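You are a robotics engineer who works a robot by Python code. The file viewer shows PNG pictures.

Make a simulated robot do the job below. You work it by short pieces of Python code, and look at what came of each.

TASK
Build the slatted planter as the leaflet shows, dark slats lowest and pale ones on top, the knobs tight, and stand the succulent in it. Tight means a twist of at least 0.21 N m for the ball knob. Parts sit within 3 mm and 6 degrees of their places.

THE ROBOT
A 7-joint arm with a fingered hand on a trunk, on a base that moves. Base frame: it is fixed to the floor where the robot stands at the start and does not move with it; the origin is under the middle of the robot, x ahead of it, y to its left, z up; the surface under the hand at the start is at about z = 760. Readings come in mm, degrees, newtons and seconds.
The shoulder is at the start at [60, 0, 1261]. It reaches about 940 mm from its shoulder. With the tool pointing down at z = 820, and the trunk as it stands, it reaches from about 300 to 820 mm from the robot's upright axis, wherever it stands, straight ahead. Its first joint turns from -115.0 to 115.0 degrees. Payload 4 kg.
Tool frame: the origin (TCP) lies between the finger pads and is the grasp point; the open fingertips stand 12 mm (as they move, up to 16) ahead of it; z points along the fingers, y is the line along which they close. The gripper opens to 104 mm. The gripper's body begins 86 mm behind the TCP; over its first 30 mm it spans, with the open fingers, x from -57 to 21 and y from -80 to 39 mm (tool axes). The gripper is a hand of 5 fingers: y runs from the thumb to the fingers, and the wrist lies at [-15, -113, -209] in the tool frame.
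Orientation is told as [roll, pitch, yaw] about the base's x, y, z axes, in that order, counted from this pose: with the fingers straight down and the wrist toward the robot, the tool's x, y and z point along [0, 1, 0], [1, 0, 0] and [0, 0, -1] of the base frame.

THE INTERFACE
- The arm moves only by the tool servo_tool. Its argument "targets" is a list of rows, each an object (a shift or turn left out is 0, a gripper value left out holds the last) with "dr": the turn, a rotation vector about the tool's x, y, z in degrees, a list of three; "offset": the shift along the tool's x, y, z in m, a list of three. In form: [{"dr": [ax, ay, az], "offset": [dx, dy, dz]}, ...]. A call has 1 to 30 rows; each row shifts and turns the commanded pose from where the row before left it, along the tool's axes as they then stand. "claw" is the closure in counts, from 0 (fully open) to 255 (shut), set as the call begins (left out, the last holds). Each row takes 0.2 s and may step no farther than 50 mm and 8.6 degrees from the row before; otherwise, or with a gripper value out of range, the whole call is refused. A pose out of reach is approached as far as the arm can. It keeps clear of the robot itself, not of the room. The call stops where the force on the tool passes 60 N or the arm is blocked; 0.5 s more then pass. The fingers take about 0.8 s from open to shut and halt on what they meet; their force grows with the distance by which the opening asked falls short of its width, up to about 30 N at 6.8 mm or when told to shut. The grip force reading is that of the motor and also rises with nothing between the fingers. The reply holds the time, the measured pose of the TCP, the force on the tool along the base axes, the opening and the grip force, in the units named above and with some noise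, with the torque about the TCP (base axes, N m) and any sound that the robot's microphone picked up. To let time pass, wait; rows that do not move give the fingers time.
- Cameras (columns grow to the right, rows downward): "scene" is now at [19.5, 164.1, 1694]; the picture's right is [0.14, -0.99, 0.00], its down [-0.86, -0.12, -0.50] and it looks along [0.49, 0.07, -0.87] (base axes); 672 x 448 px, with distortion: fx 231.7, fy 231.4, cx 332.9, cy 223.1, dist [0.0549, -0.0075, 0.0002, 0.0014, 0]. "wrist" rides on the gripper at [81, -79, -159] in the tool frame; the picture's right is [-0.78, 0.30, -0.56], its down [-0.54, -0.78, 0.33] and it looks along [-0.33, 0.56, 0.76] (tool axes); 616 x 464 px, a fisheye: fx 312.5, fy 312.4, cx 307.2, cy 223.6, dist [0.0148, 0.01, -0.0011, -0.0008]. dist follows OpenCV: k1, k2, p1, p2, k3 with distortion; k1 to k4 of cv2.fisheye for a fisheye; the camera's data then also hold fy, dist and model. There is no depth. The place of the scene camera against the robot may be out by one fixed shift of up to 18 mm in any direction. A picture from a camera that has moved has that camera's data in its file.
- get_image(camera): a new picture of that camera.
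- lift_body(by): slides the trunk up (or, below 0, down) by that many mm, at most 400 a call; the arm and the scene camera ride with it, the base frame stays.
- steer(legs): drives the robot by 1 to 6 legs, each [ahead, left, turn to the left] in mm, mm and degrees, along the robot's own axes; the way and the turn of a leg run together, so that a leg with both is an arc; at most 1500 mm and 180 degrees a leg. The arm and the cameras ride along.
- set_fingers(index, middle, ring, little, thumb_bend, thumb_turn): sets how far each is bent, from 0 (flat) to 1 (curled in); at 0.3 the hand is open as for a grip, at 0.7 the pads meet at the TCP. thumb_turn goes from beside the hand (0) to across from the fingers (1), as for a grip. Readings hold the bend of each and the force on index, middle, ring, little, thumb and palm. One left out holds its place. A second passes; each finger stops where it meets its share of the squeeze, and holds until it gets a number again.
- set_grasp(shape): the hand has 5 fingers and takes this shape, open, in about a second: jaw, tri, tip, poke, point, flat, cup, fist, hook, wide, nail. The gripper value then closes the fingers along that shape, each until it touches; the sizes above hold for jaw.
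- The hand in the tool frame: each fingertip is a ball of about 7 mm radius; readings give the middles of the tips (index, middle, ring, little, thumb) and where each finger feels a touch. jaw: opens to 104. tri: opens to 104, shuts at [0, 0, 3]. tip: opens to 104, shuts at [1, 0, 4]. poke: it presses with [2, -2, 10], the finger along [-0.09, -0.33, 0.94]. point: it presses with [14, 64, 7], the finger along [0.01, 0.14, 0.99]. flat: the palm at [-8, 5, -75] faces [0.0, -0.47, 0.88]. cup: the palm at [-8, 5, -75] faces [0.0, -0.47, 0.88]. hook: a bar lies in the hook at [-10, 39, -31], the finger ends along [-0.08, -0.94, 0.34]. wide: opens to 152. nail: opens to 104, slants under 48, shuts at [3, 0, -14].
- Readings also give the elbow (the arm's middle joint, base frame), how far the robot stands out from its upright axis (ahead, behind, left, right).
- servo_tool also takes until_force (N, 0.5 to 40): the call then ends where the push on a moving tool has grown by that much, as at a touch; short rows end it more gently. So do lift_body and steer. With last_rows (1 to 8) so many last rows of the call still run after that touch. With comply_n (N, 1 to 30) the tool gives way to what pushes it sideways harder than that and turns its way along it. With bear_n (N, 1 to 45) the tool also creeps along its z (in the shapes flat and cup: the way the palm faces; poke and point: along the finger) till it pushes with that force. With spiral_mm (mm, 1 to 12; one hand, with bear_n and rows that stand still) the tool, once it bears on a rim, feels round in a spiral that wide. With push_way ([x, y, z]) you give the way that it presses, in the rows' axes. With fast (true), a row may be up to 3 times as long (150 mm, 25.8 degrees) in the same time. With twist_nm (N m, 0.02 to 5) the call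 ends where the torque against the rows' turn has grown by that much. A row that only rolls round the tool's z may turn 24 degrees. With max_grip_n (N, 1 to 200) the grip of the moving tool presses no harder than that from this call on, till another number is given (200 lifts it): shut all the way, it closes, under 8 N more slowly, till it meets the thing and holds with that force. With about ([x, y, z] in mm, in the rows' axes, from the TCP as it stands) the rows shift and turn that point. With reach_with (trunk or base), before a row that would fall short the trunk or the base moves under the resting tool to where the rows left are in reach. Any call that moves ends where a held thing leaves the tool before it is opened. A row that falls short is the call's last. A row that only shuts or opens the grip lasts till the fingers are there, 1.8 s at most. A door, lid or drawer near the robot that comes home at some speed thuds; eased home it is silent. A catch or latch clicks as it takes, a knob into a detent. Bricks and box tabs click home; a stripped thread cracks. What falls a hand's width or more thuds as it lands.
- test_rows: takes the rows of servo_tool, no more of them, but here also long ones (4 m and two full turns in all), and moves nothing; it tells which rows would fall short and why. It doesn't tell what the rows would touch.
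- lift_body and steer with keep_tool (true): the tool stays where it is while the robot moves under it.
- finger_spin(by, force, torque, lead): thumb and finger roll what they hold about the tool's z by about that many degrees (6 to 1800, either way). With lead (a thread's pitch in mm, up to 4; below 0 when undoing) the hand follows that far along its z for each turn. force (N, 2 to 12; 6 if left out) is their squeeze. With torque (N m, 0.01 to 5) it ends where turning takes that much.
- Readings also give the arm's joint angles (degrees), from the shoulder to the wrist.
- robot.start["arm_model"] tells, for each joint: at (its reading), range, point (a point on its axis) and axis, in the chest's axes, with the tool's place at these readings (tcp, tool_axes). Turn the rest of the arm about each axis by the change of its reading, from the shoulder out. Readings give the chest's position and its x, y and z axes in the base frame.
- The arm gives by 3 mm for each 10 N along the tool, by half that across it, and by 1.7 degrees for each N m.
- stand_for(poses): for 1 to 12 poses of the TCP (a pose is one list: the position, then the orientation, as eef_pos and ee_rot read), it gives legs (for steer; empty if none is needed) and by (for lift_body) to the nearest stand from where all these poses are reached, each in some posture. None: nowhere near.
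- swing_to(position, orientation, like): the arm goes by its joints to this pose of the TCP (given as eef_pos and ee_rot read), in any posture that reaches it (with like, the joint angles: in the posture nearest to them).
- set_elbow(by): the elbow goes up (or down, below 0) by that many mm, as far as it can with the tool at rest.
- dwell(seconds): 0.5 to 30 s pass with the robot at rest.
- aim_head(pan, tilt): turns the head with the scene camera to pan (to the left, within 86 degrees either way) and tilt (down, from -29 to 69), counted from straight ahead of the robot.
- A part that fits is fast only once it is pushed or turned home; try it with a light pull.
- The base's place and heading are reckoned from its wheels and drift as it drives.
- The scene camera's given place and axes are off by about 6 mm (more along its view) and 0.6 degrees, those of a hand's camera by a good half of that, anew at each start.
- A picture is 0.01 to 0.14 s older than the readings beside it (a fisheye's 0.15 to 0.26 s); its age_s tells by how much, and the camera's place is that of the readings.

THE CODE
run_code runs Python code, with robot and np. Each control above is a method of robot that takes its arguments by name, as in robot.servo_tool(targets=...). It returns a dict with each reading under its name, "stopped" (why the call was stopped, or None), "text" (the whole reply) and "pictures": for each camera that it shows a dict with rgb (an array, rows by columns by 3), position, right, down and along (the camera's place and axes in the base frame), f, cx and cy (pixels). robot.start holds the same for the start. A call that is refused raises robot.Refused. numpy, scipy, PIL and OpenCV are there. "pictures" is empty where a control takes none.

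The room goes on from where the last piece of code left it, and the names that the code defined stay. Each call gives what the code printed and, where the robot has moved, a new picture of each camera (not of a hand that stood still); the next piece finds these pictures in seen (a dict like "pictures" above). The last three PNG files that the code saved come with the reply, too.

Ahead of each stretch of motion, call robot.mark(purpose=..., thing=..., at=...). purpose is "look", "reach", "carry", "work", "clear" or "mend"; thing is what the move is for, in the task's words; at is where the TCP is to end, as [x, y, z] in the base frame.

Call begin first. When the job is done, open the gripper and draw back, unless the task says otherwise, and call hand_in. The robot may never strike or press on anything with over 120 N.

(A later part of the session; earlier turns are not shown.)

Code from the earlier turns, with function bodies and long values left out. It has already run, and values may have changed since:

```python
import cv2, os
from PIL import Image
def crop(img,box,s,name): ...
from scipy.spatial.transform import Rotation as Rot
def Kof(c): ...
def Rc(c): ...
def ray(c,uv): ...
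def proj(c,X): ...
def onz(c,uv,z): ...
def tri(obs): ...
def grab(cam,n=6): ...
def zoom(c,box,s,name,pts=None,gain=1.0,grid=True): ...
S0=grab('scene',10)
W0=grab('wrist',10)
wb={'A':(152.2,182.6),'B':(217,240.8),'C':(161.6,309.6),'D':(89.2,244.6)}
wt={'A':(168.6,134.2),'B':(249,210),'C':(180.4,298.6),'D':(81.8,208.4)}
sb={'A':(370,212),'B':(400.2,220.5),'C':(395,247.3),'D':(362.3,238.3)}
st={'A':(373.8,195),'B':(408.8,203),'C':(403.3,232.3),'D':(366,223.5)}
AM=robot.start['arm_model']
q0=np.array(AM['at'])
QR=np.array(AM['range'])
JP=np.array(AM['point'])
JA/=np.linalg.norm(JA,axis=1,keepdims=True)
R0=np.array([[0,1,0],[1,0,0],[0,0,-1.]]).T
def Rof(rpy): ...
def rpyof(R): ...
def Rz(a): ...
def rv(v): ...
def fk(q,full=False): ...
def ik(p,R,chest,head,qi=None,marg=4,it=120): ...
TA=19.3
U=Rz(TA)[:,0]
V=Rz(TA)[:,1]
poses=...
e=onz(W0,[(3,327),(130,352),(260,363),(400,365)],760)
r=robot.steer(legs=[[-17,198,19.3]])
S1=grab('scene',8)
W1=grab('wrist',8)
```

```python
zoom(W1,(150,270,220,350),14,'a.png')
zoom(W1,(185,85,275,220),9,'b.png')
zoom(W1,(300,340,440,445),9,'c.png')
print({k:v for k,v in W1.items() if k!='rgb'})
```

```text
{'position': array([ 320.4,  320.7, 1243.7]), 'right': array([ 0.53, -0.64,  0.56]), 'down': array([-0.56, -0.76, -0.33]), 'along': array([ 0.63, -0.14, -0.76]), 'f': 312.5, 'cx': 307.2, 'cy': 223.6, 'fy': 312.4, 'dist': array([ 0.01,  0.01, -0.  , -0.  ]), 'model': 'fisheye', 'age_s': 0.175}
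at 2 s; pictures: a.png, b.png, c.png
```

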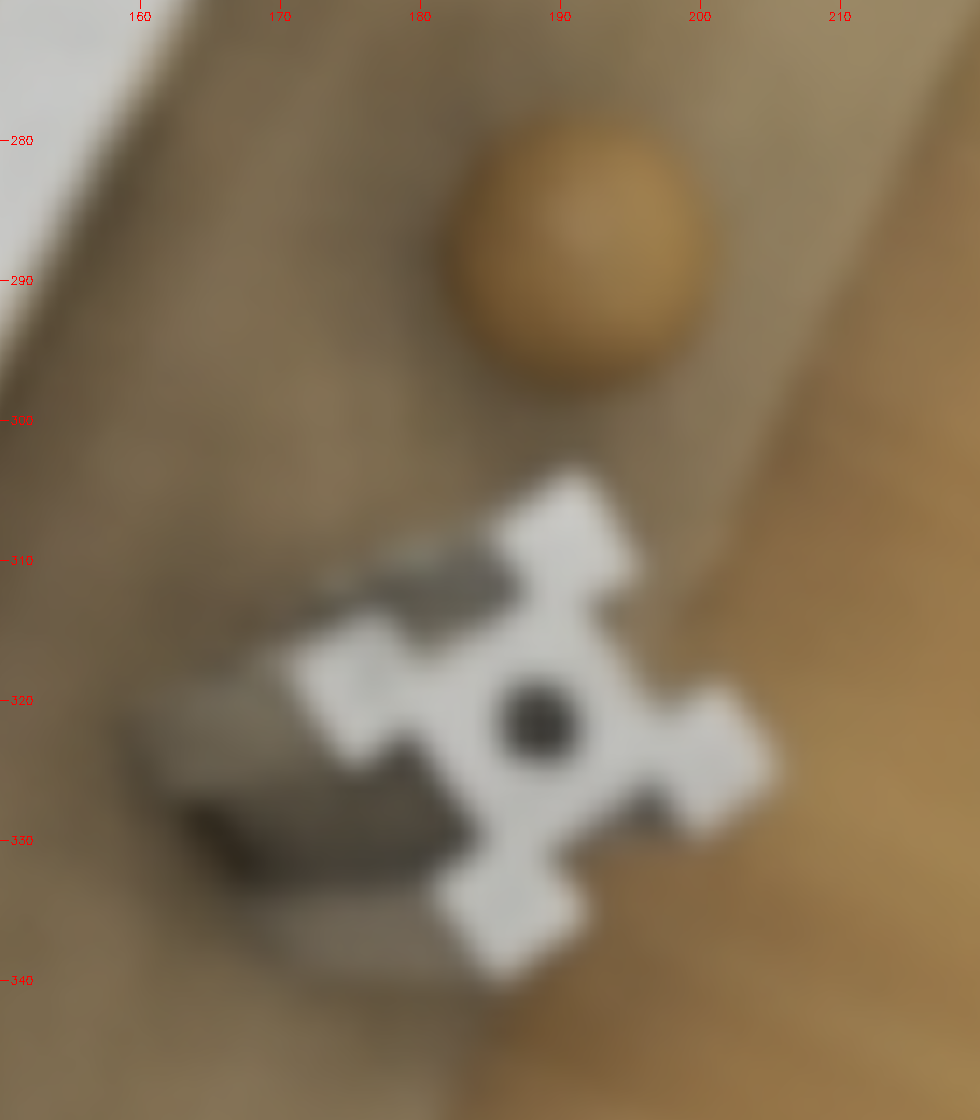

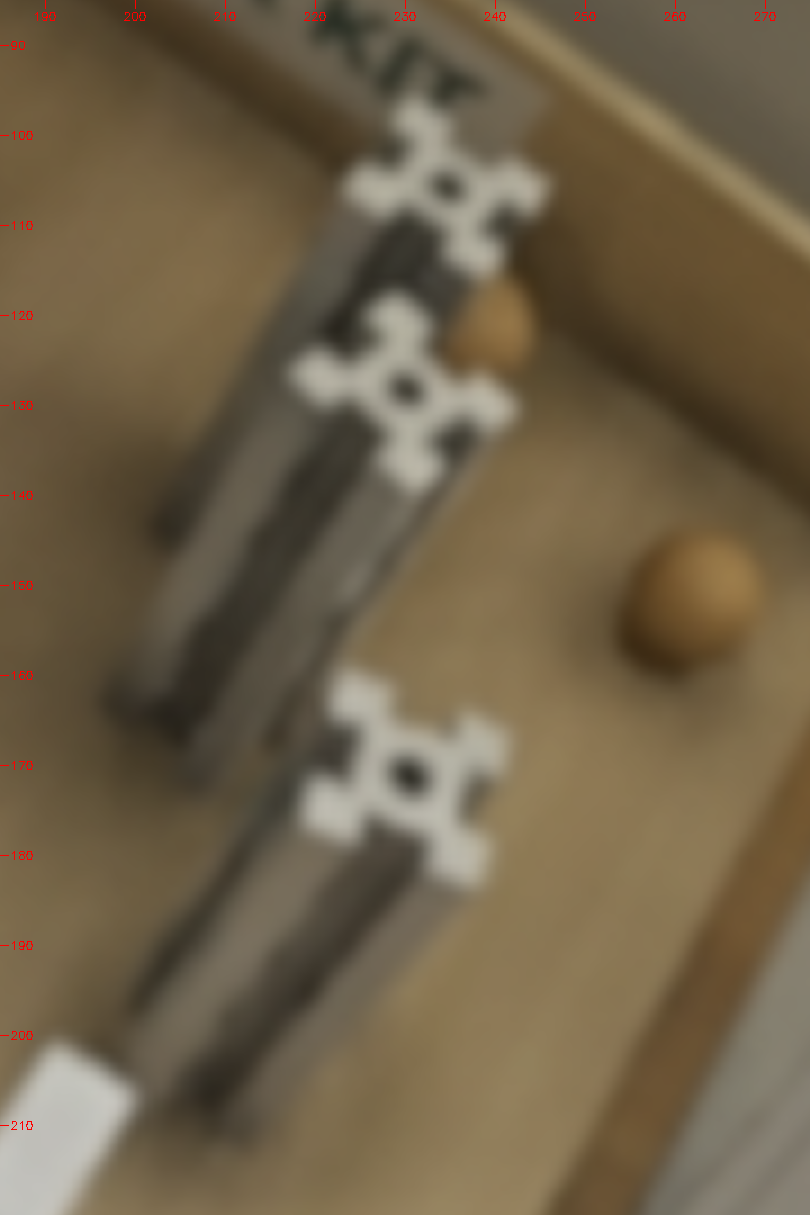

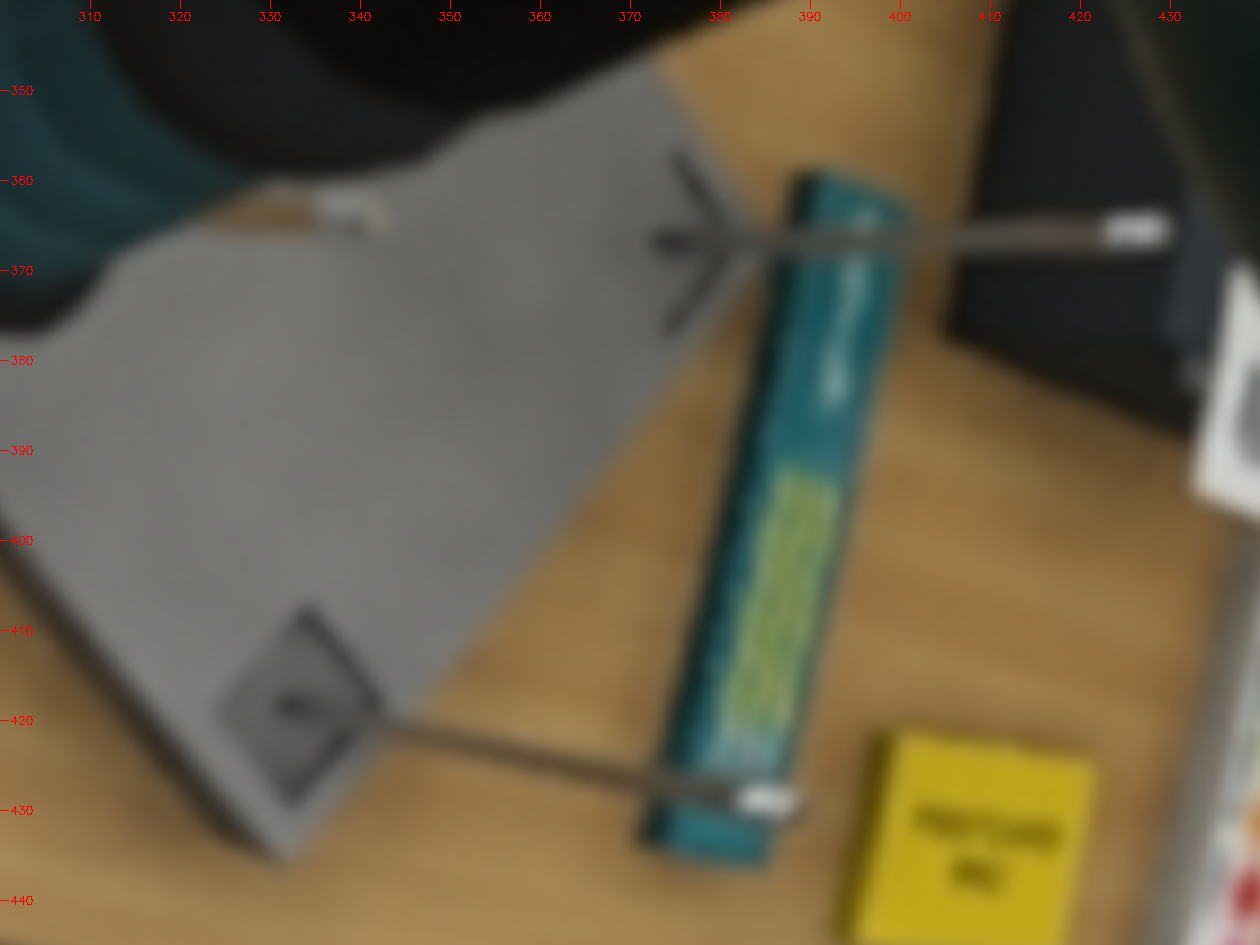

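```python
for k,uv in {'B':(428.8,365.4),'C':(387.8,429.2),'D':(342,364)}.items(): print(k,'top',tri([(W0,wt[k]),(W1,uv)]))
for k,uv in {'B':(373.8,366.8),'C':(331.8,418.4)}.items(): print(k,'base',tri([(W0,wb[k]),(W1,uv)]))
print('plate corner',tri([(W0,(165.5,332.5)),(W1,(331.8,436))]))
pc={3:[(191.3,302.8),(206.3,324.8),(185.8,341.2),(170.3,317.5)],2:[(222.3,158.7),(242.2,165.5),(238.6,184.4),(217.6,177)],1:[(228.6,116.6),(243.2,130),(231.3,140.4),(216.4,126.6)],0:[(230.5,95),(246.8,105),(239,116),(222.3,106)]}
ph={3:(188.6,321.7),2:(230.4,171.2),1:(230.1,128.3),0:(234.8,105.7)}
ps={0:(284,183),1:(289,190.3),2:(299,201),3:(317.3,242.3)}
for z in (880,890):
  for k in pc:
    c=onz(W1,pc[k],z); d=np.roll(c,-1,0)-c
    print(z,k,onz(W1,ph[k],z)[0],np.linalg.norm(d,axis=1),(np.degrees(np.arctan2(d[:,1],d[:,0]))+45)%90-45)
for k in ph: print(k,tri([(W1,ph[k]),(S0,ps[k])]))
print('post2 bottom near corner',onz(W1,(211.5,212.3),765),onz(W1,(198.5,205),765), 'post1',onz(W1,[(207.5,173.3),(196,162)],765),'post3',onz(W1,[(158.7,321.5),(171,339)],765))
print('frame',onz(W1,[(191.2,200.6),(200.2,206.8),(114,363.5),(102,357)],945))
print('frame',onz(S0,[(296.3,214.5),(301.6,257.3)],945))
print('knob',onz(W1,[(191.3,288),(181.8,288),(200.8,288),(262.5,151.5),(240,121.5),(172,100.5)],783))
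```

```text
B top (array([593.18, -59.89, 918.79]), [[0.3, -0.6], [-0.3, 0.4]])
C top (array([457.67, -37.67, 915.08]), [[0.1, -0.3], [-0.1, 0.2]])
D top (array([481.56, 100.32, 917.95]), [[0.3, -0.8], [-0.3, 0.5]])
B base (array([595.72, -62.86, 781.99]), [[0.0, -0.0], [-0.0, 0.0]])
C base (array([456.41, -36.8 , 782.92]), [[-0.0, 0.1], [0.0, -0.1]])
plate corner (array([429.56, -55.82, 786.28]), [[-0.0, 0.1], [0.0, -0.1]])
880 3 [393.59 277.07 880.  ] [31.09 31.77 32.   30.89] [ -9.55  -7.17 -11.08  -8.78]
880 2 [576.14 387.64 880.  ] [31.54 32.85 32.09 31.77] [38.38 36.45 36.41 35.44]
880 1 [626.85 444.41 880.  ] [31.9  32.1  31.4  31.93] [ 9.35  9.23  9.03 10.14]
880 0 [665.3 475.6 880. ] [32.29 31.86 31.55 31.99] [24.81 21.37 25.1  22.71]
890 3 [391.57 278.27 890.  ] [30.23 30.89 31.12 30.04] [ -9.55  -7.17 -11.08  -8.78]
890 2 [569.11 385.8  890.  ] [30.68 31.95 31.2  30.9 ] [38.38 36.45 36.41 35.44]
890 1 [618.42 441.01 890.  ] [31.03 31.22 30.54 31.05] [ 9.35  9.23  9.03 10.14]
890 0 [655.82 471.34 890.  ] [31.4  30.98 30.69 31.11] [24.81 21.37 25.1  22.71]
3 (array([395.63, 276.14, 865.76]), [[-0.9, -0.0], [0.2, -0.2]])
2 (array([575.92, 387.47, 875.61]), [[-1.1, 1.6], [-0.1, -0.6]])
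1 (array([578.02, 422.9 , 937.37]), [[0.7, 1.3], [-0.5, -0.1]])
0 (array([615.84, 452.66, 932.25]), [[0.3, 0.3], [-0.2, 0.0]])
post2 bottom near corner [[571.37 368.88 765.  ]] [[561.15 392.49 765.  ]] post1 [[615.43 429.59 765.  ]
 [611.78 459.11 765.  ]] post3 [[383.06 294.7  765.  ]
 [378.28 263.76 765.  ]]
frame [[467.26 373.98 945.  ]
 [470.81 362.85 945.  ]
 [302.23 305.53 945.  ]
 [298.28 316.75 945.  ]]
frame [[462.93 364.74 945.  ]
 [295.82 309.86 945.  ]]
knob [[451.61 298.17 783.  ]
 [440.53 307.78 783.  ]
 [462.84 288.36 783.  ]
 [734.   402.67 783.  ]
 [739.87 480.31 783.  ]
 [643.79 585.33 783.  ]]
at 2 s; pictures: none, as the robot has not moved
```

```python
from scipy.spatial.transform import Slerp
from scipy.interpolate import PchipInterpolator
import pickle
LAST={'r':r}
def pose(): 
    r=LAST['r']; return np.array(r['eef_pos'],float),Rof(r['ee_rot'])
def show(r,keys=('time_s','eef_pos','ee_rot','wrist_force','ft_torque','width','grasp_force','finger forces','joint angles','chest position')):
    print('stopped:',r['stopped'],'|',' | '.join(f"{k} {r[k]}" for k in keys if k in r))
    ex=[l for l in r['text'].split('\n') if l.split(':')[0] not in ('time_s','eef_pos','ee_rot','wrist_force','ft_torque','width','grasp_force','shape','bend','finger forces','fingertips','joint angles','elbow','trunk travel left (down, up)','robot x, y, heading','stands out','chest position','chest axes','head pan, tilt')]
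    if ex: print('   +',ex)
def do(fn,quiet=False,**k):
    r=fn(**k); LAST['r']=r
    if not quiet: show(r)
    return r
def rows_from(poses,start=None):
    p,R=pose() if start is None else start; rows=[]
    for p2,R2 in poses:
        rows.append({'offset':(R.T@(p2-p)/1000).tolist(),'dr':np.degrees(Rot.from_matrix(R.T@R2).as_rotvec()).tolist()}); p,R=p2,R2
    return rows
def path(wps,step=42,astep=7.5,blend=30,start=None,ease=True):
    p,R=pose() if start is None else start
    Ps=[p]+[np.array(w[0],float) for w in wps]; Rs=[R]+[w[1] for w in wps]
    L=[max(np.linalg.norm(Ps[i+1]-Ps[i]),np.degrees(Rot.from_matrix(Rs[i].T@Rs[i+1]).magnitude())*step/astep,1e-3) for i in range(len(wps))]
    S=np.r_[0,np.cumsum(L)]; Ps=np.array(Ps); sl=Slerp(S,Rot.from_matrix(np.array(Rs)))
    def lin(s): return np.array([np.interp(s,S,Ps[:,k]) for k in range(3)])
    def at(s):
        for i in range(1,len(S)-1):
            b=min(blend,L[i-1]/2,L[i]/2)
            if abs(s-S[i])<b:
                t=(s-S[i]+b)/(2*b); return (1-t)**2*lin(S[i]-b)+2*t*(1-t)*Ps[i]+t*t*lin(S[i]+b)
        return lin(s)
    n=1
    while True:
        w=np.ones(n)
        if ease and n>=3: w[0]=0.5; w[-1]=0.35
        if ease and n>=5: w[1]=0.85; w[-2]=0.7
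        if S[-1]*w.max()/w.sum()<=step: break
        n+=1
    ss=np.minimum(np.cumsum(w)/w.sum()*S[-1],S[-1])
    return [(at(s),sl(s).as_matrix()) for s in ss]
def go(wps,step=42,astep=7.5,blend=30,hold=0,quiet=False,ease=True,**k):
    rows=rows_from(path(wps,step,astep,blend,ease=ease))+[{}]*hold
    rows=[x if x else {'offset':[0,0,0]} for x in rows]
    assert len(rows)<=30,len(rows)
    return do(robot.servo_tool,quiet,targets=rows,**k)
def Y(y): return Rof([0,0,y])
def claw(w): return int(round(255*(1-w/104)))
# nominal mount
p_,R_=pose(); print(R_.T@(W1['position']-p_)); print(R_.T@Rc(W1))
p0_,R0_=np.array(robot.start['eef_pos']),Rof(robot.start['ee_rot']); print(R0_.T@(W0['position']-p0_)); print(R0_.T@Rc(W0))
xs=np.array([np.r_[c['position'],c['along']*1000] for c in [robot.get_image(camera='wrist')['pictures']['wrist'] for i in range(6)]]); print(xs)
robot.mark(purpose="reach",thing="post",at=[393,280,870])
r=do(robot.set_grasp,shape='tri'); print(r['fingertips'],r['bend'])
r=go([([400,277,1000],Y(0))],claw=claw(62)); print(r['fingertips'])
W2=grab('wrist',6)
```

```text
[  80.53  -79.51 -161.94]
[[-0.78 -0.54 -0.33]
 [ 0.3  -0.78  0.55]
 [-0.56  0.33  0.76]]
[  81.9   -77.68 -158.16]
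[[-0.78 -0.54 -0.33]
 [ 0.3  -0.78  0.56]
 [-0.56  0.33  0.76]]
[[ 320.4  320.7 1243.7  632.8 -136.4 -762.3]
 [ 320.4  320.7 1243.7  632.8 -136.4 -762.3]
 [ 320.4  320.7 1243.7  632.8 -136.4 -762.3]
 [ 320.4  320.7 1243.7  632.8 -136.4 -762.3]
 [ 320.4  320.7 1243.7  632.8 -136.4 -762.3]
 [ 320.4  320.7 1243.7  632.8 -136.4 -762.3]]
stopped: None | time_s 2.9 | eef_pos [421.9, 269.9, 1081.9] | ee_rot [-0.1, 0.0, 18.9] | wrist_force [-0.3, -0.6, -0.2] | ft_torque [-0.02, 0.0, -0.02] | width 102.1 | grasp_force 0.1 | finger forces [0.1, 0.0, 0.1, 0.1, 0.1, 0.0] | joint angles [-1.1, 21.7, -21.1, 127.4, -76.3, -17.7, 65.2] | chest position [-46.4, 192.3, 1260.6]
[[7.8, 58.1, 3.1], [-8.6, 59.1, 3.9], [-24.8, -7.3, -51.7], [-37.4, -8.9, -56.4], [-0.1, -58.6, 1.7]] [0.31, 0.3, 0.93, 0.92, 0.3, 0.97]
stopped: None | time_s 5.1 | eef_pos [396.8, 274.3, 1001.3] | ee_rot [0.1, 0.3, 0.1] | wrist_force [0.5, -0.3, 0.9] | ft_torque [-0.02, 0.0, -0.02] | width 62.9 | grasp_force 0.1 | finger forces [0.0, 0.0, 0.0, 0.0, 0.1, 0.0] | joint angles [-22.4, 40.0, -34.4, 132.3, -22.5, -24.9, 44.2] | chest position [-46.4, 192.7, 1260.6]
   + ["joints allow a turn about the tool's z of: [210.0, -350.0]"]
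[[9.0, 39.7, 4.1], [-9.0, 38.8, 3.7], [-24.5, -8.0, -55.1], [-35.6, -8.4, -62.0], [0.2, -39.6, 3.4]]
at 5 s; pictures: scene, wrist
```

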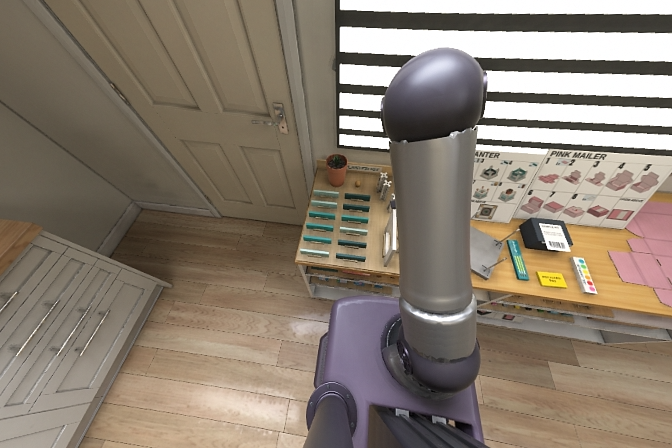

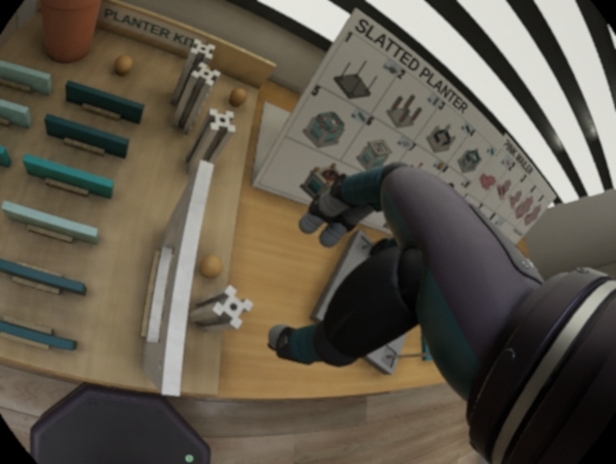

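```python
p_,R_=pose(); print(R_.T@(W2['position']-p_)); 
np.set_printoptions(precision=4,suppress=True,linewidth=160)
print(R_.T@Rc(W2)); print(R0_.T@Rc(W0)); print(Rof([-0.1,0,18.9]).T@Rc(W1))
np.set_printoptions(precision=2,suppress=True,linewidth=160)
def fkw(r):
    p,R=fk(r['joint angles']); C=np.array(r['chest axes']).T
    return np.array(r['chest position'])+C@p, rpyof(C@R)
print(fkw(LAST['r']),LAST['r']['eef_pos'],LAST['r']['ee_rot'])
print(fkw(robot.start),robot.start['eef_pos'])
print(S0['position'],S1['position'],seen['scene']['position'],seen['wrist']['position'],W2['position'])
print(LAST['r']['text'])
print(open('now.json').read()[:1500]); print(os.listdir('pics')[:10])
zoom(W2,(180,240,300,370),9,'a.png',gain=1.3)
```

```text
[  81.71  -77.99 -158.15]
[[-0.7769 -0.5338 -0.3339]
 [ 0.2945 -0.7768  0.5567]
 [-0.5565  0.3342  0.7606]]
[[-0.7758 -0.5354 -0.3339]
 [ 0.2964 -0.7764  0.5562]
 [-0.557   0.3325  0.761 ]]
[[-0.7765 -0.5351 -0.3327]
 [ 0.2979 -0.7771  0.5544]
 [-0.5552  0.3314  0.7628]]
(array([ 396.67,  273.76, 1001.45]), array([0.15, 0.17, 0.03])) [396.8, 274.3, 1001.3] [0.1, 0.3, 0.1]
(array([ 467.52,  -79.62, 1083.59]), array([ 0.02, -0.04, -0.03])) [467.7, -79.7, 1083.3]
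[  19.5  164.1 1694. ] [ -83.5  353.7 1694. ] [ -83.2  354.  1693.9] [ 319.5  355.6 1160. ] [ 319.5  355.6 1160. ]
time_s: 5.1
eef_pos: [396.8, 274.3, 1001.3]
ee_rot: [0.1, 0.3, 0.1]
wrist_force: [0.5, -0.3, 0.9]
ft_torque: [-0.02, 0.0, -0.02]
width: 62.9
grasp_force: 0.1
shape: tri
bend: [0.46, 0.46, 0.95, 0.96, 0.46, 0.99]
finger forces: [0.0, 0.0, 0.0, 0.0, 0.1, 0.0]
fingertips: [[9.0, 39.7, 4.1], [-9.0, 38.8, 3.7], [-24.5, -8.0, -55.1], [-35.6, -8.4, -62.0], [0.2, -39.6, 3.4]]
joint angles: [-22.4, 40.0, -34.4, 132.3, -22.5, -24.9, 44.2]
elbow: [177.3, 360.6, 1530.2]
joints allow a turn about the tool's z of: [210.0, -350.0]
trunk travel left (down, up): [-841.0, 149.0]
robot x, y, heading: [-50.9, 190.5, 18.9]
stands out: [514.0, 276.0, 276.0, 276.0]
chest position: [-46.4, 192.7, 1260.6]
chest axes: [[0.9458, 0.3247, -0.0013], [-0.3247, 0.9458, -0.0008], [0.0009, 0.0011, 1.0]]
head pan, tilt: [7.8, 60.1]
{"scene": "pics/055_scene", "wrist": "pics/055_wrist"}
['001_scene.png', '022_scene.json', '034_wrist.json', '016_wrist.json', '053_wrist.png', '032_wrist.json', '033_wrist.json', '040_wrist.png', '049_wrist.json', '050_wrist.json']
at 5 s; pictures: a.png
```

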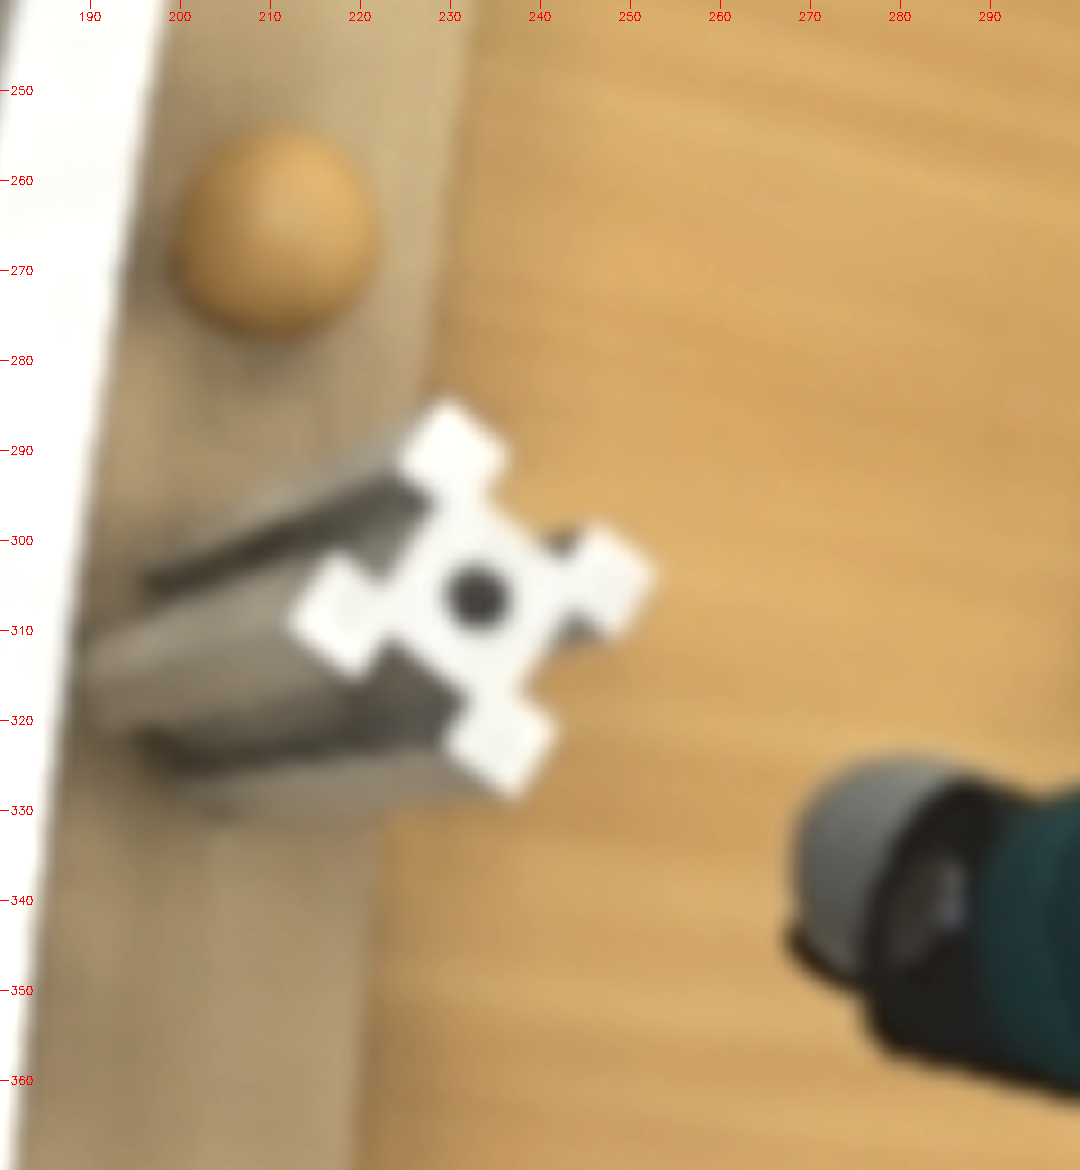

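```python
from scipy.ndimage import map_coordinates, gaussian_filter
def rect(c,center,z,half=30,res=0.25,yaw=0):
    n=int(2*half/res); g=(np.arange(n)-n/2+0.5)*res
    a,b=np.meshgrid(-g,-g,indexing='ij')   # rows: +x up ; cols: +y left
    Rm=Rz(yaw); X=np.array([center[0],center[1],z])+a.reshape(-1,1)*Rm[:,0]+b.reshape(-1,1)*Rm[:,1]
    uv=proj(c,X).astype(np.float32).reshape(n,n,2)
    return cv2.remap(np.ascontiguousarray(c['rgb']),uv[...,0],uv[...,1],cv2.INTER_CUBIC)
def dark_center(c,uv,rad=4):
    g=c['rgb'].astype(float).mean(2); u,v=uv
    for i in range(6):
        yy,xx=np.mgrid[-rad:rad+.01:.25,-rad:rad+.01:.25]; m=xx**2+yy**2<=rad**2
        I=map_coordinates(g,[v+yy,u+xx],order=3); w=np.clip(np.percentile(I[m],70)-I,0,None)*m
        u+= (w*xx).sum()/w.sum(); v+=(w*yy).sum()/w.sum()
    return np.array([u,v])
h1=dark_center(W1,ph[3],4.5); h2=dark_center(W2,(233.1,306.4),5.5); print(h1,h2,tri([(W1,h1),(W2,h2)]))
pc2=[(229.6,283.7),(253.6,303.8),(237.2,329.4),(211.6,309.6)]
for z in (880,890,900):
    c=onz(W2,pc2,z); d=np.roll(c,-1,0)-c
    print(z,onz(W2,h2,z)[0],onz(W1,h1,z)[0],np.linalg.norm(d,axis=1),(np.degrees(np.arctan2(d[:,1],d[:,0]))+45)%90-45)
hw2={2:dark_center(W2,(222,121),2.5),1:dark_center(W2,(206,73),2.2),0:dark_center(W2,(203,50),2.2)}
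for k in hw2: print(k,hw2[k],tri([(W1,dark_center(W1,ph[k],2.5)),(W2,hw2[k])]))
print('knob',tri([(W1,(191.3,288)),(W2,(210.6,266))]))
print('tips',proj(W2,p_+np.array(LAST['r']['fingertips'])@R_.T))
Image.fromarray(np.hstack([rect(W1,(391.5,278.3),890,res=.125,yaw=-9),rect(W2,(391.5,278.3),890,res=.125,yaw=-9)])).save('a.png')
zoom(W2,(255,180,375,365),6,'b.png',gain=1.6,pts=proj(W2,p_+np.array(LAST['r']['fingertips'])@R_.T))
```

```text
[188.53 321.71] [233.08 306.44] (array([390.46, 278.78, 894.39]), [[-0.1, 0.1], [0.0, -0.2]])
880 [394.14 274.57 880.  ] [393.51 277.11 880.  ] [30.83 30.76 30.63 31.23] [-11.22  -9.95 -10.34  -9.59]
890 [391.48 277.46 890.  ] [391.5  278.31 890.  ] [29.73 29.66 29.54 30.12] [-11.22  -9.95 -10.34  -9.59]
900 [388.81 280.35 900.  ] [389.49 279.51 900.  ] [28.63 28.56 28.45 29.  ] [-11.22  -9.95 -10.34  -9.59]
2 [222.08 119.61] (array([567.92, 384.34, 890.68]), [[0.2, 0.9], [-0.5, -1.0]])
1 [205.82  73.18] (array([619.97, 440.32, 887.35]), [[0.3, 1.0], [-0.6, -1.0]])
0 [202.78  48.28] (array([657.02, 470.56, 887.67]), [[0.4, 0.9], [-0.7, -1.0]])
knob (array([445.43, 298.95, 803.38]), [[-0.1, 0.3], [-0.0, -0.4]])
tips [[308.43 225.97]
 [328.3  240.42]
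 [396.75 295.52]
 [419.96 302.55]
 [280.67 341.05]]
at 5 s; pictures: a.png, b.png
```

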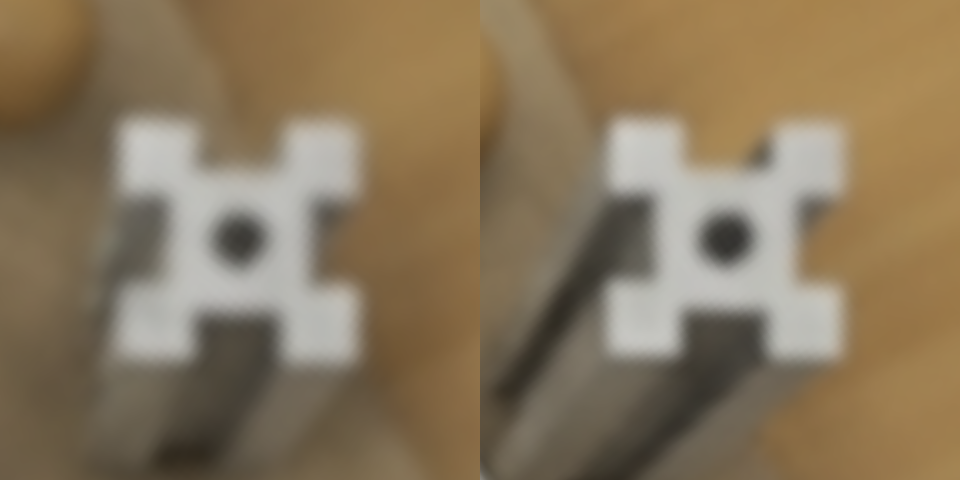

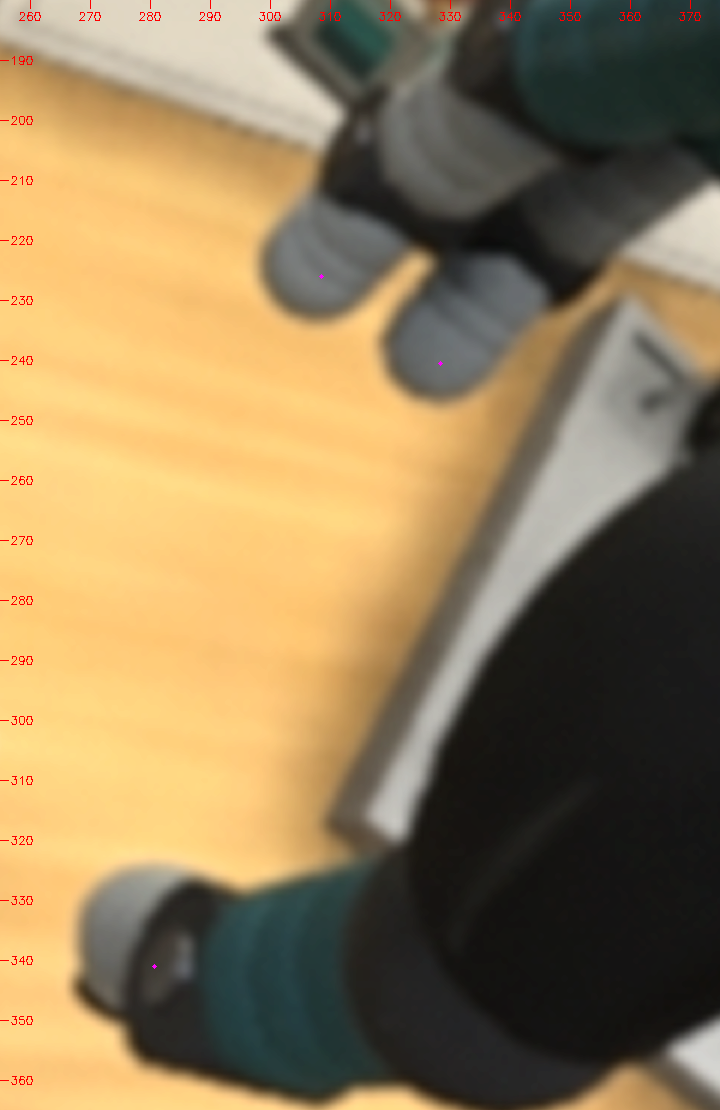

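```python
print(fkw({'joint angles':[-1.1, 21.7, -21.1, 127.4, -76.3, -17.7, 65.2],'chest position':[-46.4,192.3,1260.6],'chest axes':[[0.9458, 0.3248, -0.0011], [-0.3248, 0.9458, -0.0008], [0.0008, 0.0011, 1.0]]}))
W2['r']=LAST['r']
VIEWS={}
def look(name,n=5):
    c=grab('wrist',n); c['r']={k:v for k,v in LAST['r'].items() if k!='pictures'}; VIEWS[name]=c
    p,R=pose(); print(name,'cam in tool',R.T@(c['position']-p),'fk-eef',fkw(LAST['r'])[0]-p)
    return c
VIEWS['W0']=W0;VIEWS['W1']=W1;VIEWS['W2']=W2
r=go([([390.5,277,915],Y(-10))]); print(r['fingertips'])
W3=look('W3')
```

```text
(array([ 419.81,  267.51, 1083.  ]), array([-0.07,  0.12, 18.92]))
stopped: None | time_s 6.5 | eef_pos [391.4, 277.7, 915.0] | ee_rot [-0.1, -0.1, -10.1] | wrist_force [-0.2, 0.1, -0.4] | ft_torque [0.01, -0.02, 0.02] | width 62.9 | grasp_force 0.2 | finger forces [0.1, 0.0, 0.1, 0.1, 0.1, 0.0] | joint angles [-28.3, 60.4, -32.5, 127.9, -3.4, -31.6, 50.1] | chest position [-48.1, 194.1, 1260.7]
   + ["joints allow a turn about the tool's z of: [200.0, -360.0]"]
[[9.0, 39.7, 4.1], [-9.0, 38.8, 3.7], [-24.5, -8.0, -55.1], [-35.6, -8.4, -62.0], [0.2, -39.6, 3.4]]
W3 cam in tool [  80.95  -79.71 -159.88] fk-eef [-2.58 -0.38  0.74]
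at 6 s; pictures: scene, wrist
```

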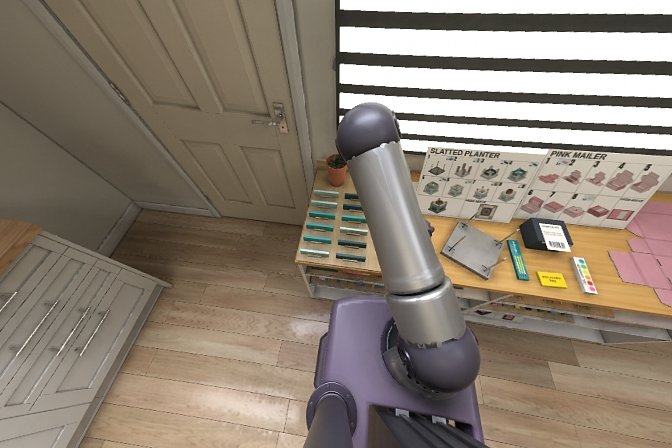

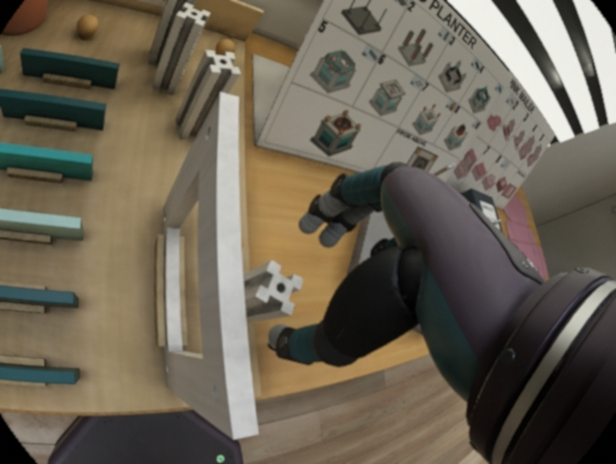

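```python
p_,R_=pose()
zoom(W3,(235,195,355,365),7,'a.png',gain=1.4,pts=proj(W3,p_+np.array(LAST['r']['fingertips'])@R_.T))
h3=dark_center(W3,(281,287.5),6); print(h3,tri([(W1,h1),(W2,h2),(W3,h3)]))
# leaflet rectified
lb0=onz(W2,(254,185),760)[0]; print(lb0, tri([(W1,(251,232)),(W2,(253.5,185)),(W3,(256,145.5))]), tri([(W1,(368.5,96)),(W2,(356,8.5))]))
zoom(W3,(250,0,520,200),5,'b.png',gain=1.4)
zoom(W3,(140,80,280,450),3,'c.png',gain=1.2)
```

```text
[280.53 287.26] (array([392.19, 277.16, 885.61]), [[0.3, 0.5], [-1.1, -0.1], [0.7, -0.7]])
[612.4  291.86 760.  ] (array([606.23, 295.72, 764.44]), [[0.8, 1.1], [-1.9, 0.2], [0.7, -1.4]]) (array([ 742.83,  344.87, 1028.84]), [[0.3, 1.5], [-0.7, -1.6]])
at 6 s; pictures: a.png, b.png, c.png
```

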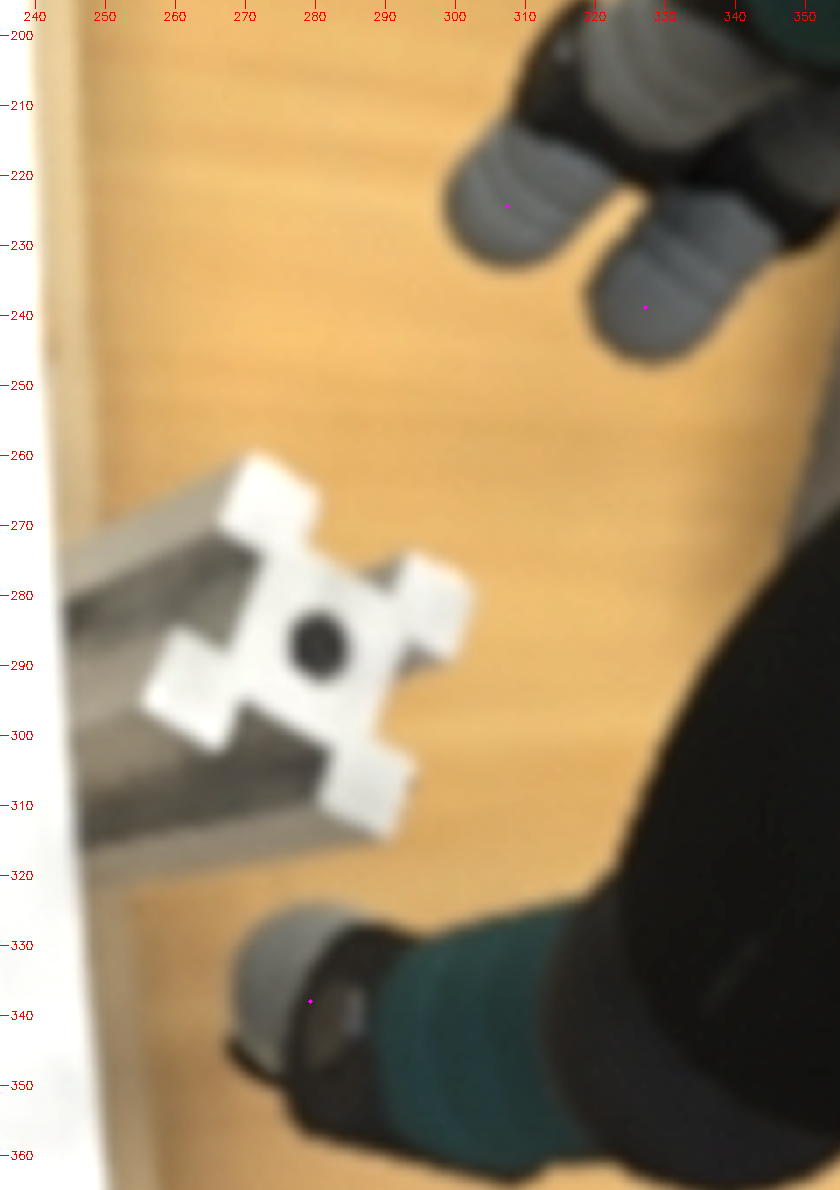

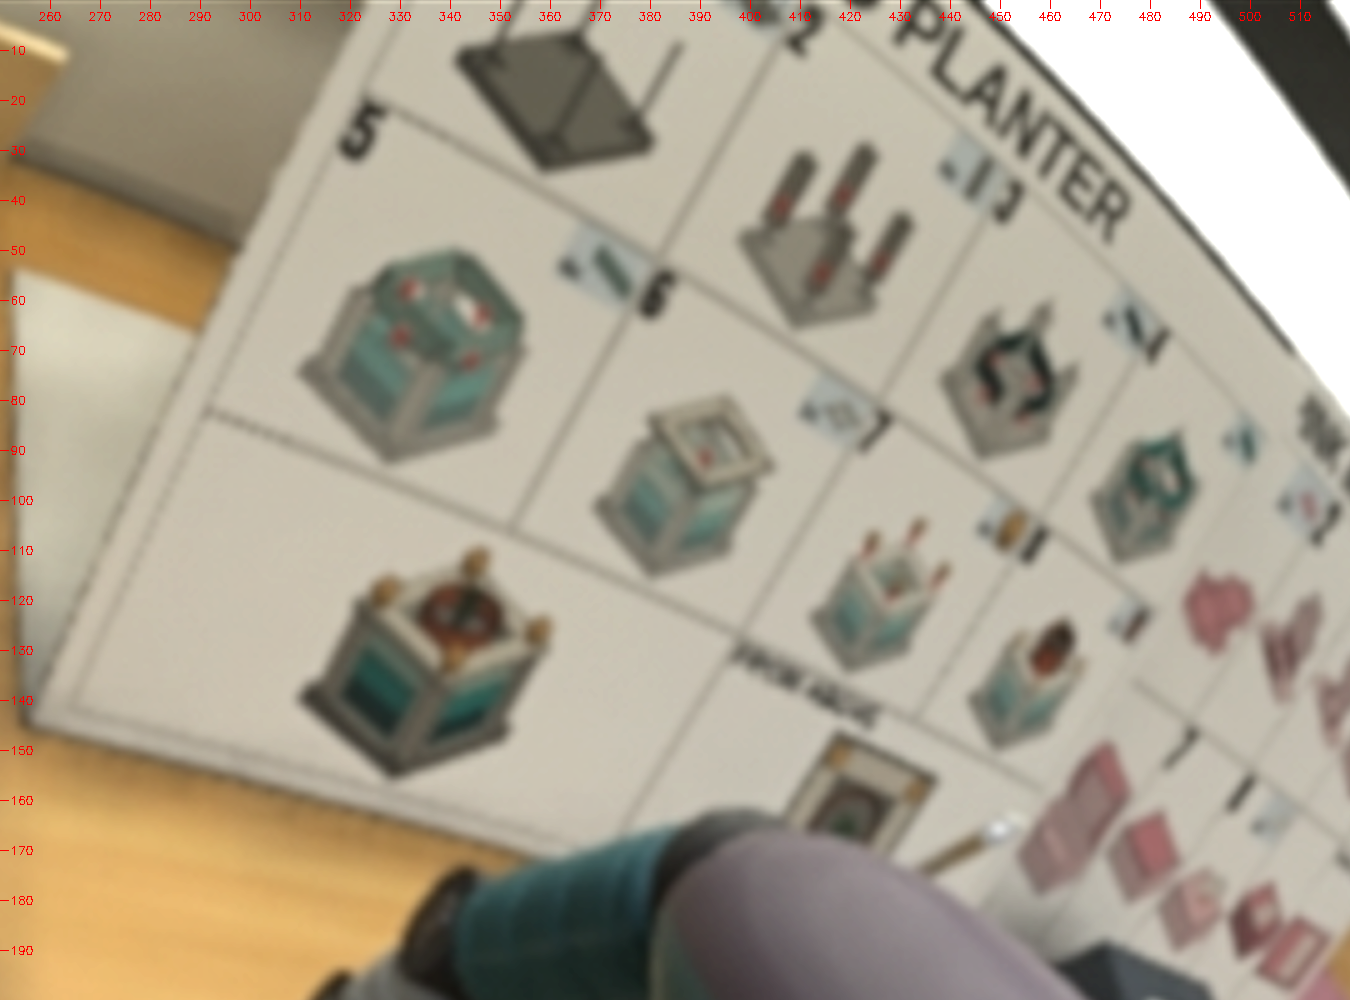

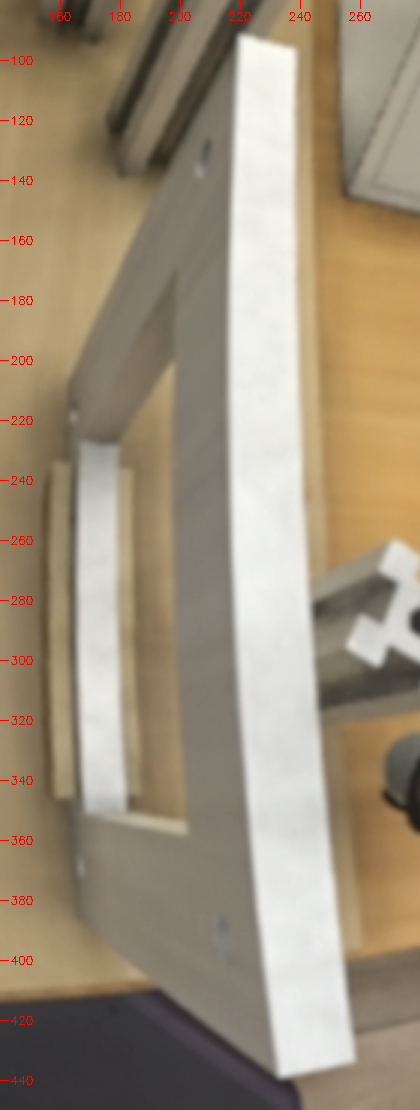

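```python
from scipy.sparse import lil_matrix
MT=np.array([81.2,-78.6,-159.2]); MR=Rot.from_matrix([R0_.T@Rc(W0),Rof([0.1,0.3,0.1]).T@Rc(W2),Rof([-0.1,0,18.9]).T@Rc(W1),R_.T@Rc(W3)]).mean().as_matrix()
W0['r']={k:v for k,v in robot.start.items() if k!='pictures'}
W1['r']={'joint angles':[-1.1, 21.7, -21.1, 127.3, -76.3, -17.7, 65.2],'chest position':[-46.5,192.4,1260.6],'chest axes':[[0.9458, 0.3248, -0.0011], [-0.3248, 0.9458, -0.0008], [0.0008, 0.0011, 1.0]],'eef_pos':[421.8,270,1081.9],'ee_rot':[-0.1,0,18.9]}
HM=np.ones((464,616),np.uint8)*255
cv2.fillPoly(HM,[np.array([(290,215),(335,165),(400,155),(470,195),(550,268),(616,265),(616,464),(460,464),(455,400),(410,335),(370,360),(310,385),(255,392),(255,320),(300,250)])],0)
yy,xx=np.mgrid[:464,:616]; HM[np.hypot(xx-307,yy-224)>335]=0
sift=cv2.SIFT_create(contrastThreshold=0.012,edgeThreshold=8)
def feats(c):
    if 'kp' not in c:
        g=cv2.cvtColor(c['rgb'],cv2.COLOR_RGB2GRAY); g=cv2.resize(g,None,fx=2,fy=2,interpolation=cv2.INTER_CUBIC)
        kp,de=sift.detectAndCompute(g,cv2.resize(HM,None,fx=2,fy=2,interpolation=cv2.INTER_NEAREST))
        c['kp']=(np.array([k.pt for k in kp])-0.25-0.5)/2; c['ks']=np.array([k.size for k in kp])/2
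        de=np.sqrt(de/de.sum(1,keepdims=True)); c['de']=de
    return c['kp'],c['de']
def match(a,b):
    ka,da=feats(a);kb,db=feats(b); ra=ray(a,ka);rb=ray(b,kb); t=b['position']-a['position']
    n=np.cross(t,ra); n/=np.linalg.norm(n,axis=1,keepdims=True); ep=np.abs(n@rb.T)*312
    D=np.sqrt(np.maximum(2-2*da@db.T,0)); D[ep>5]=9; out=[]
    for i in range(len(ka)):
        o=np.argsort(D[i])[:2]; j=o[0]
        if D[i,j]<0.45 and D[i,j]<0.8*D[i,o[1]] and np.argmin(D[:,j])==i and a['ks'][i]<12:
            X,e=tri([(a,ka[i]),(b,kb[j])])
            if 740<X[2]<1080 and 100<X[0]<950 and -500<X[1]<900: out.append((i,j,X))
    return out
for a,b in [('W1','W2'),('W2','W3'),('W1','W3'),('W0','W2'),('W0','W1'),('W0','W3')]:
    m=match(VIEWS[a],VIEWS[b]); print(a,b,len(feats(VIEWS[a])[0]),len(m))
for k,c in VIEWS.items():
    r=c['r']; Rt=Rc(c)@MR.T
    print(k,'cam',c['position']-Rt@MT,rpyof(Rt),'eef',r['eef_pos'],r['ee_rot'],'fk',*fkw(r))
```

```text
W1 W2 870 216
W2 W3 1117 315
W1 W3 870 57
W0 W2 1159 141
W0 W1 1159 13
W0 W3 1159 188
W0 cam [ 468.66  -79.15 1082.36] [-0.05  0.08 -0.01] eef [467.7, -79.7, 1083.3] [0.0, 0.1, 0.0] fk [ 467.52  -79.62 1083.59] [ 0.02 -0.04 -0.03]
W1 cam [ 420.81  269.06 1084.43] [-0.06  0.12 18.9 ] eef [421.8, 270, 1081.9] [-0.1, 0, 18.9] fk [ 420.57  267.69 1083.5 ] [-0.1   0.03 18.93]
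W2 cam [ 397.53  274.72 1000.35] [0.12 0.21 0.  ] eef [396.8, 274.3, 1001.3] [0.1, 0.3, 0.1] fk [ 396.67  273.76 1001.45] [0.15 0.17 0.03]
W3 cam [390.46 277.75 915.7 ] [-0.1  -0.11 -9.99] eef [391.4, 277.7, 915.0] [-0.1, -0.1, -10.1] fk [388.82 277.32 915.74] [ -0.04  -0.09 -10.04]
at 6 s; pictures: none, as the robot has not moved
```

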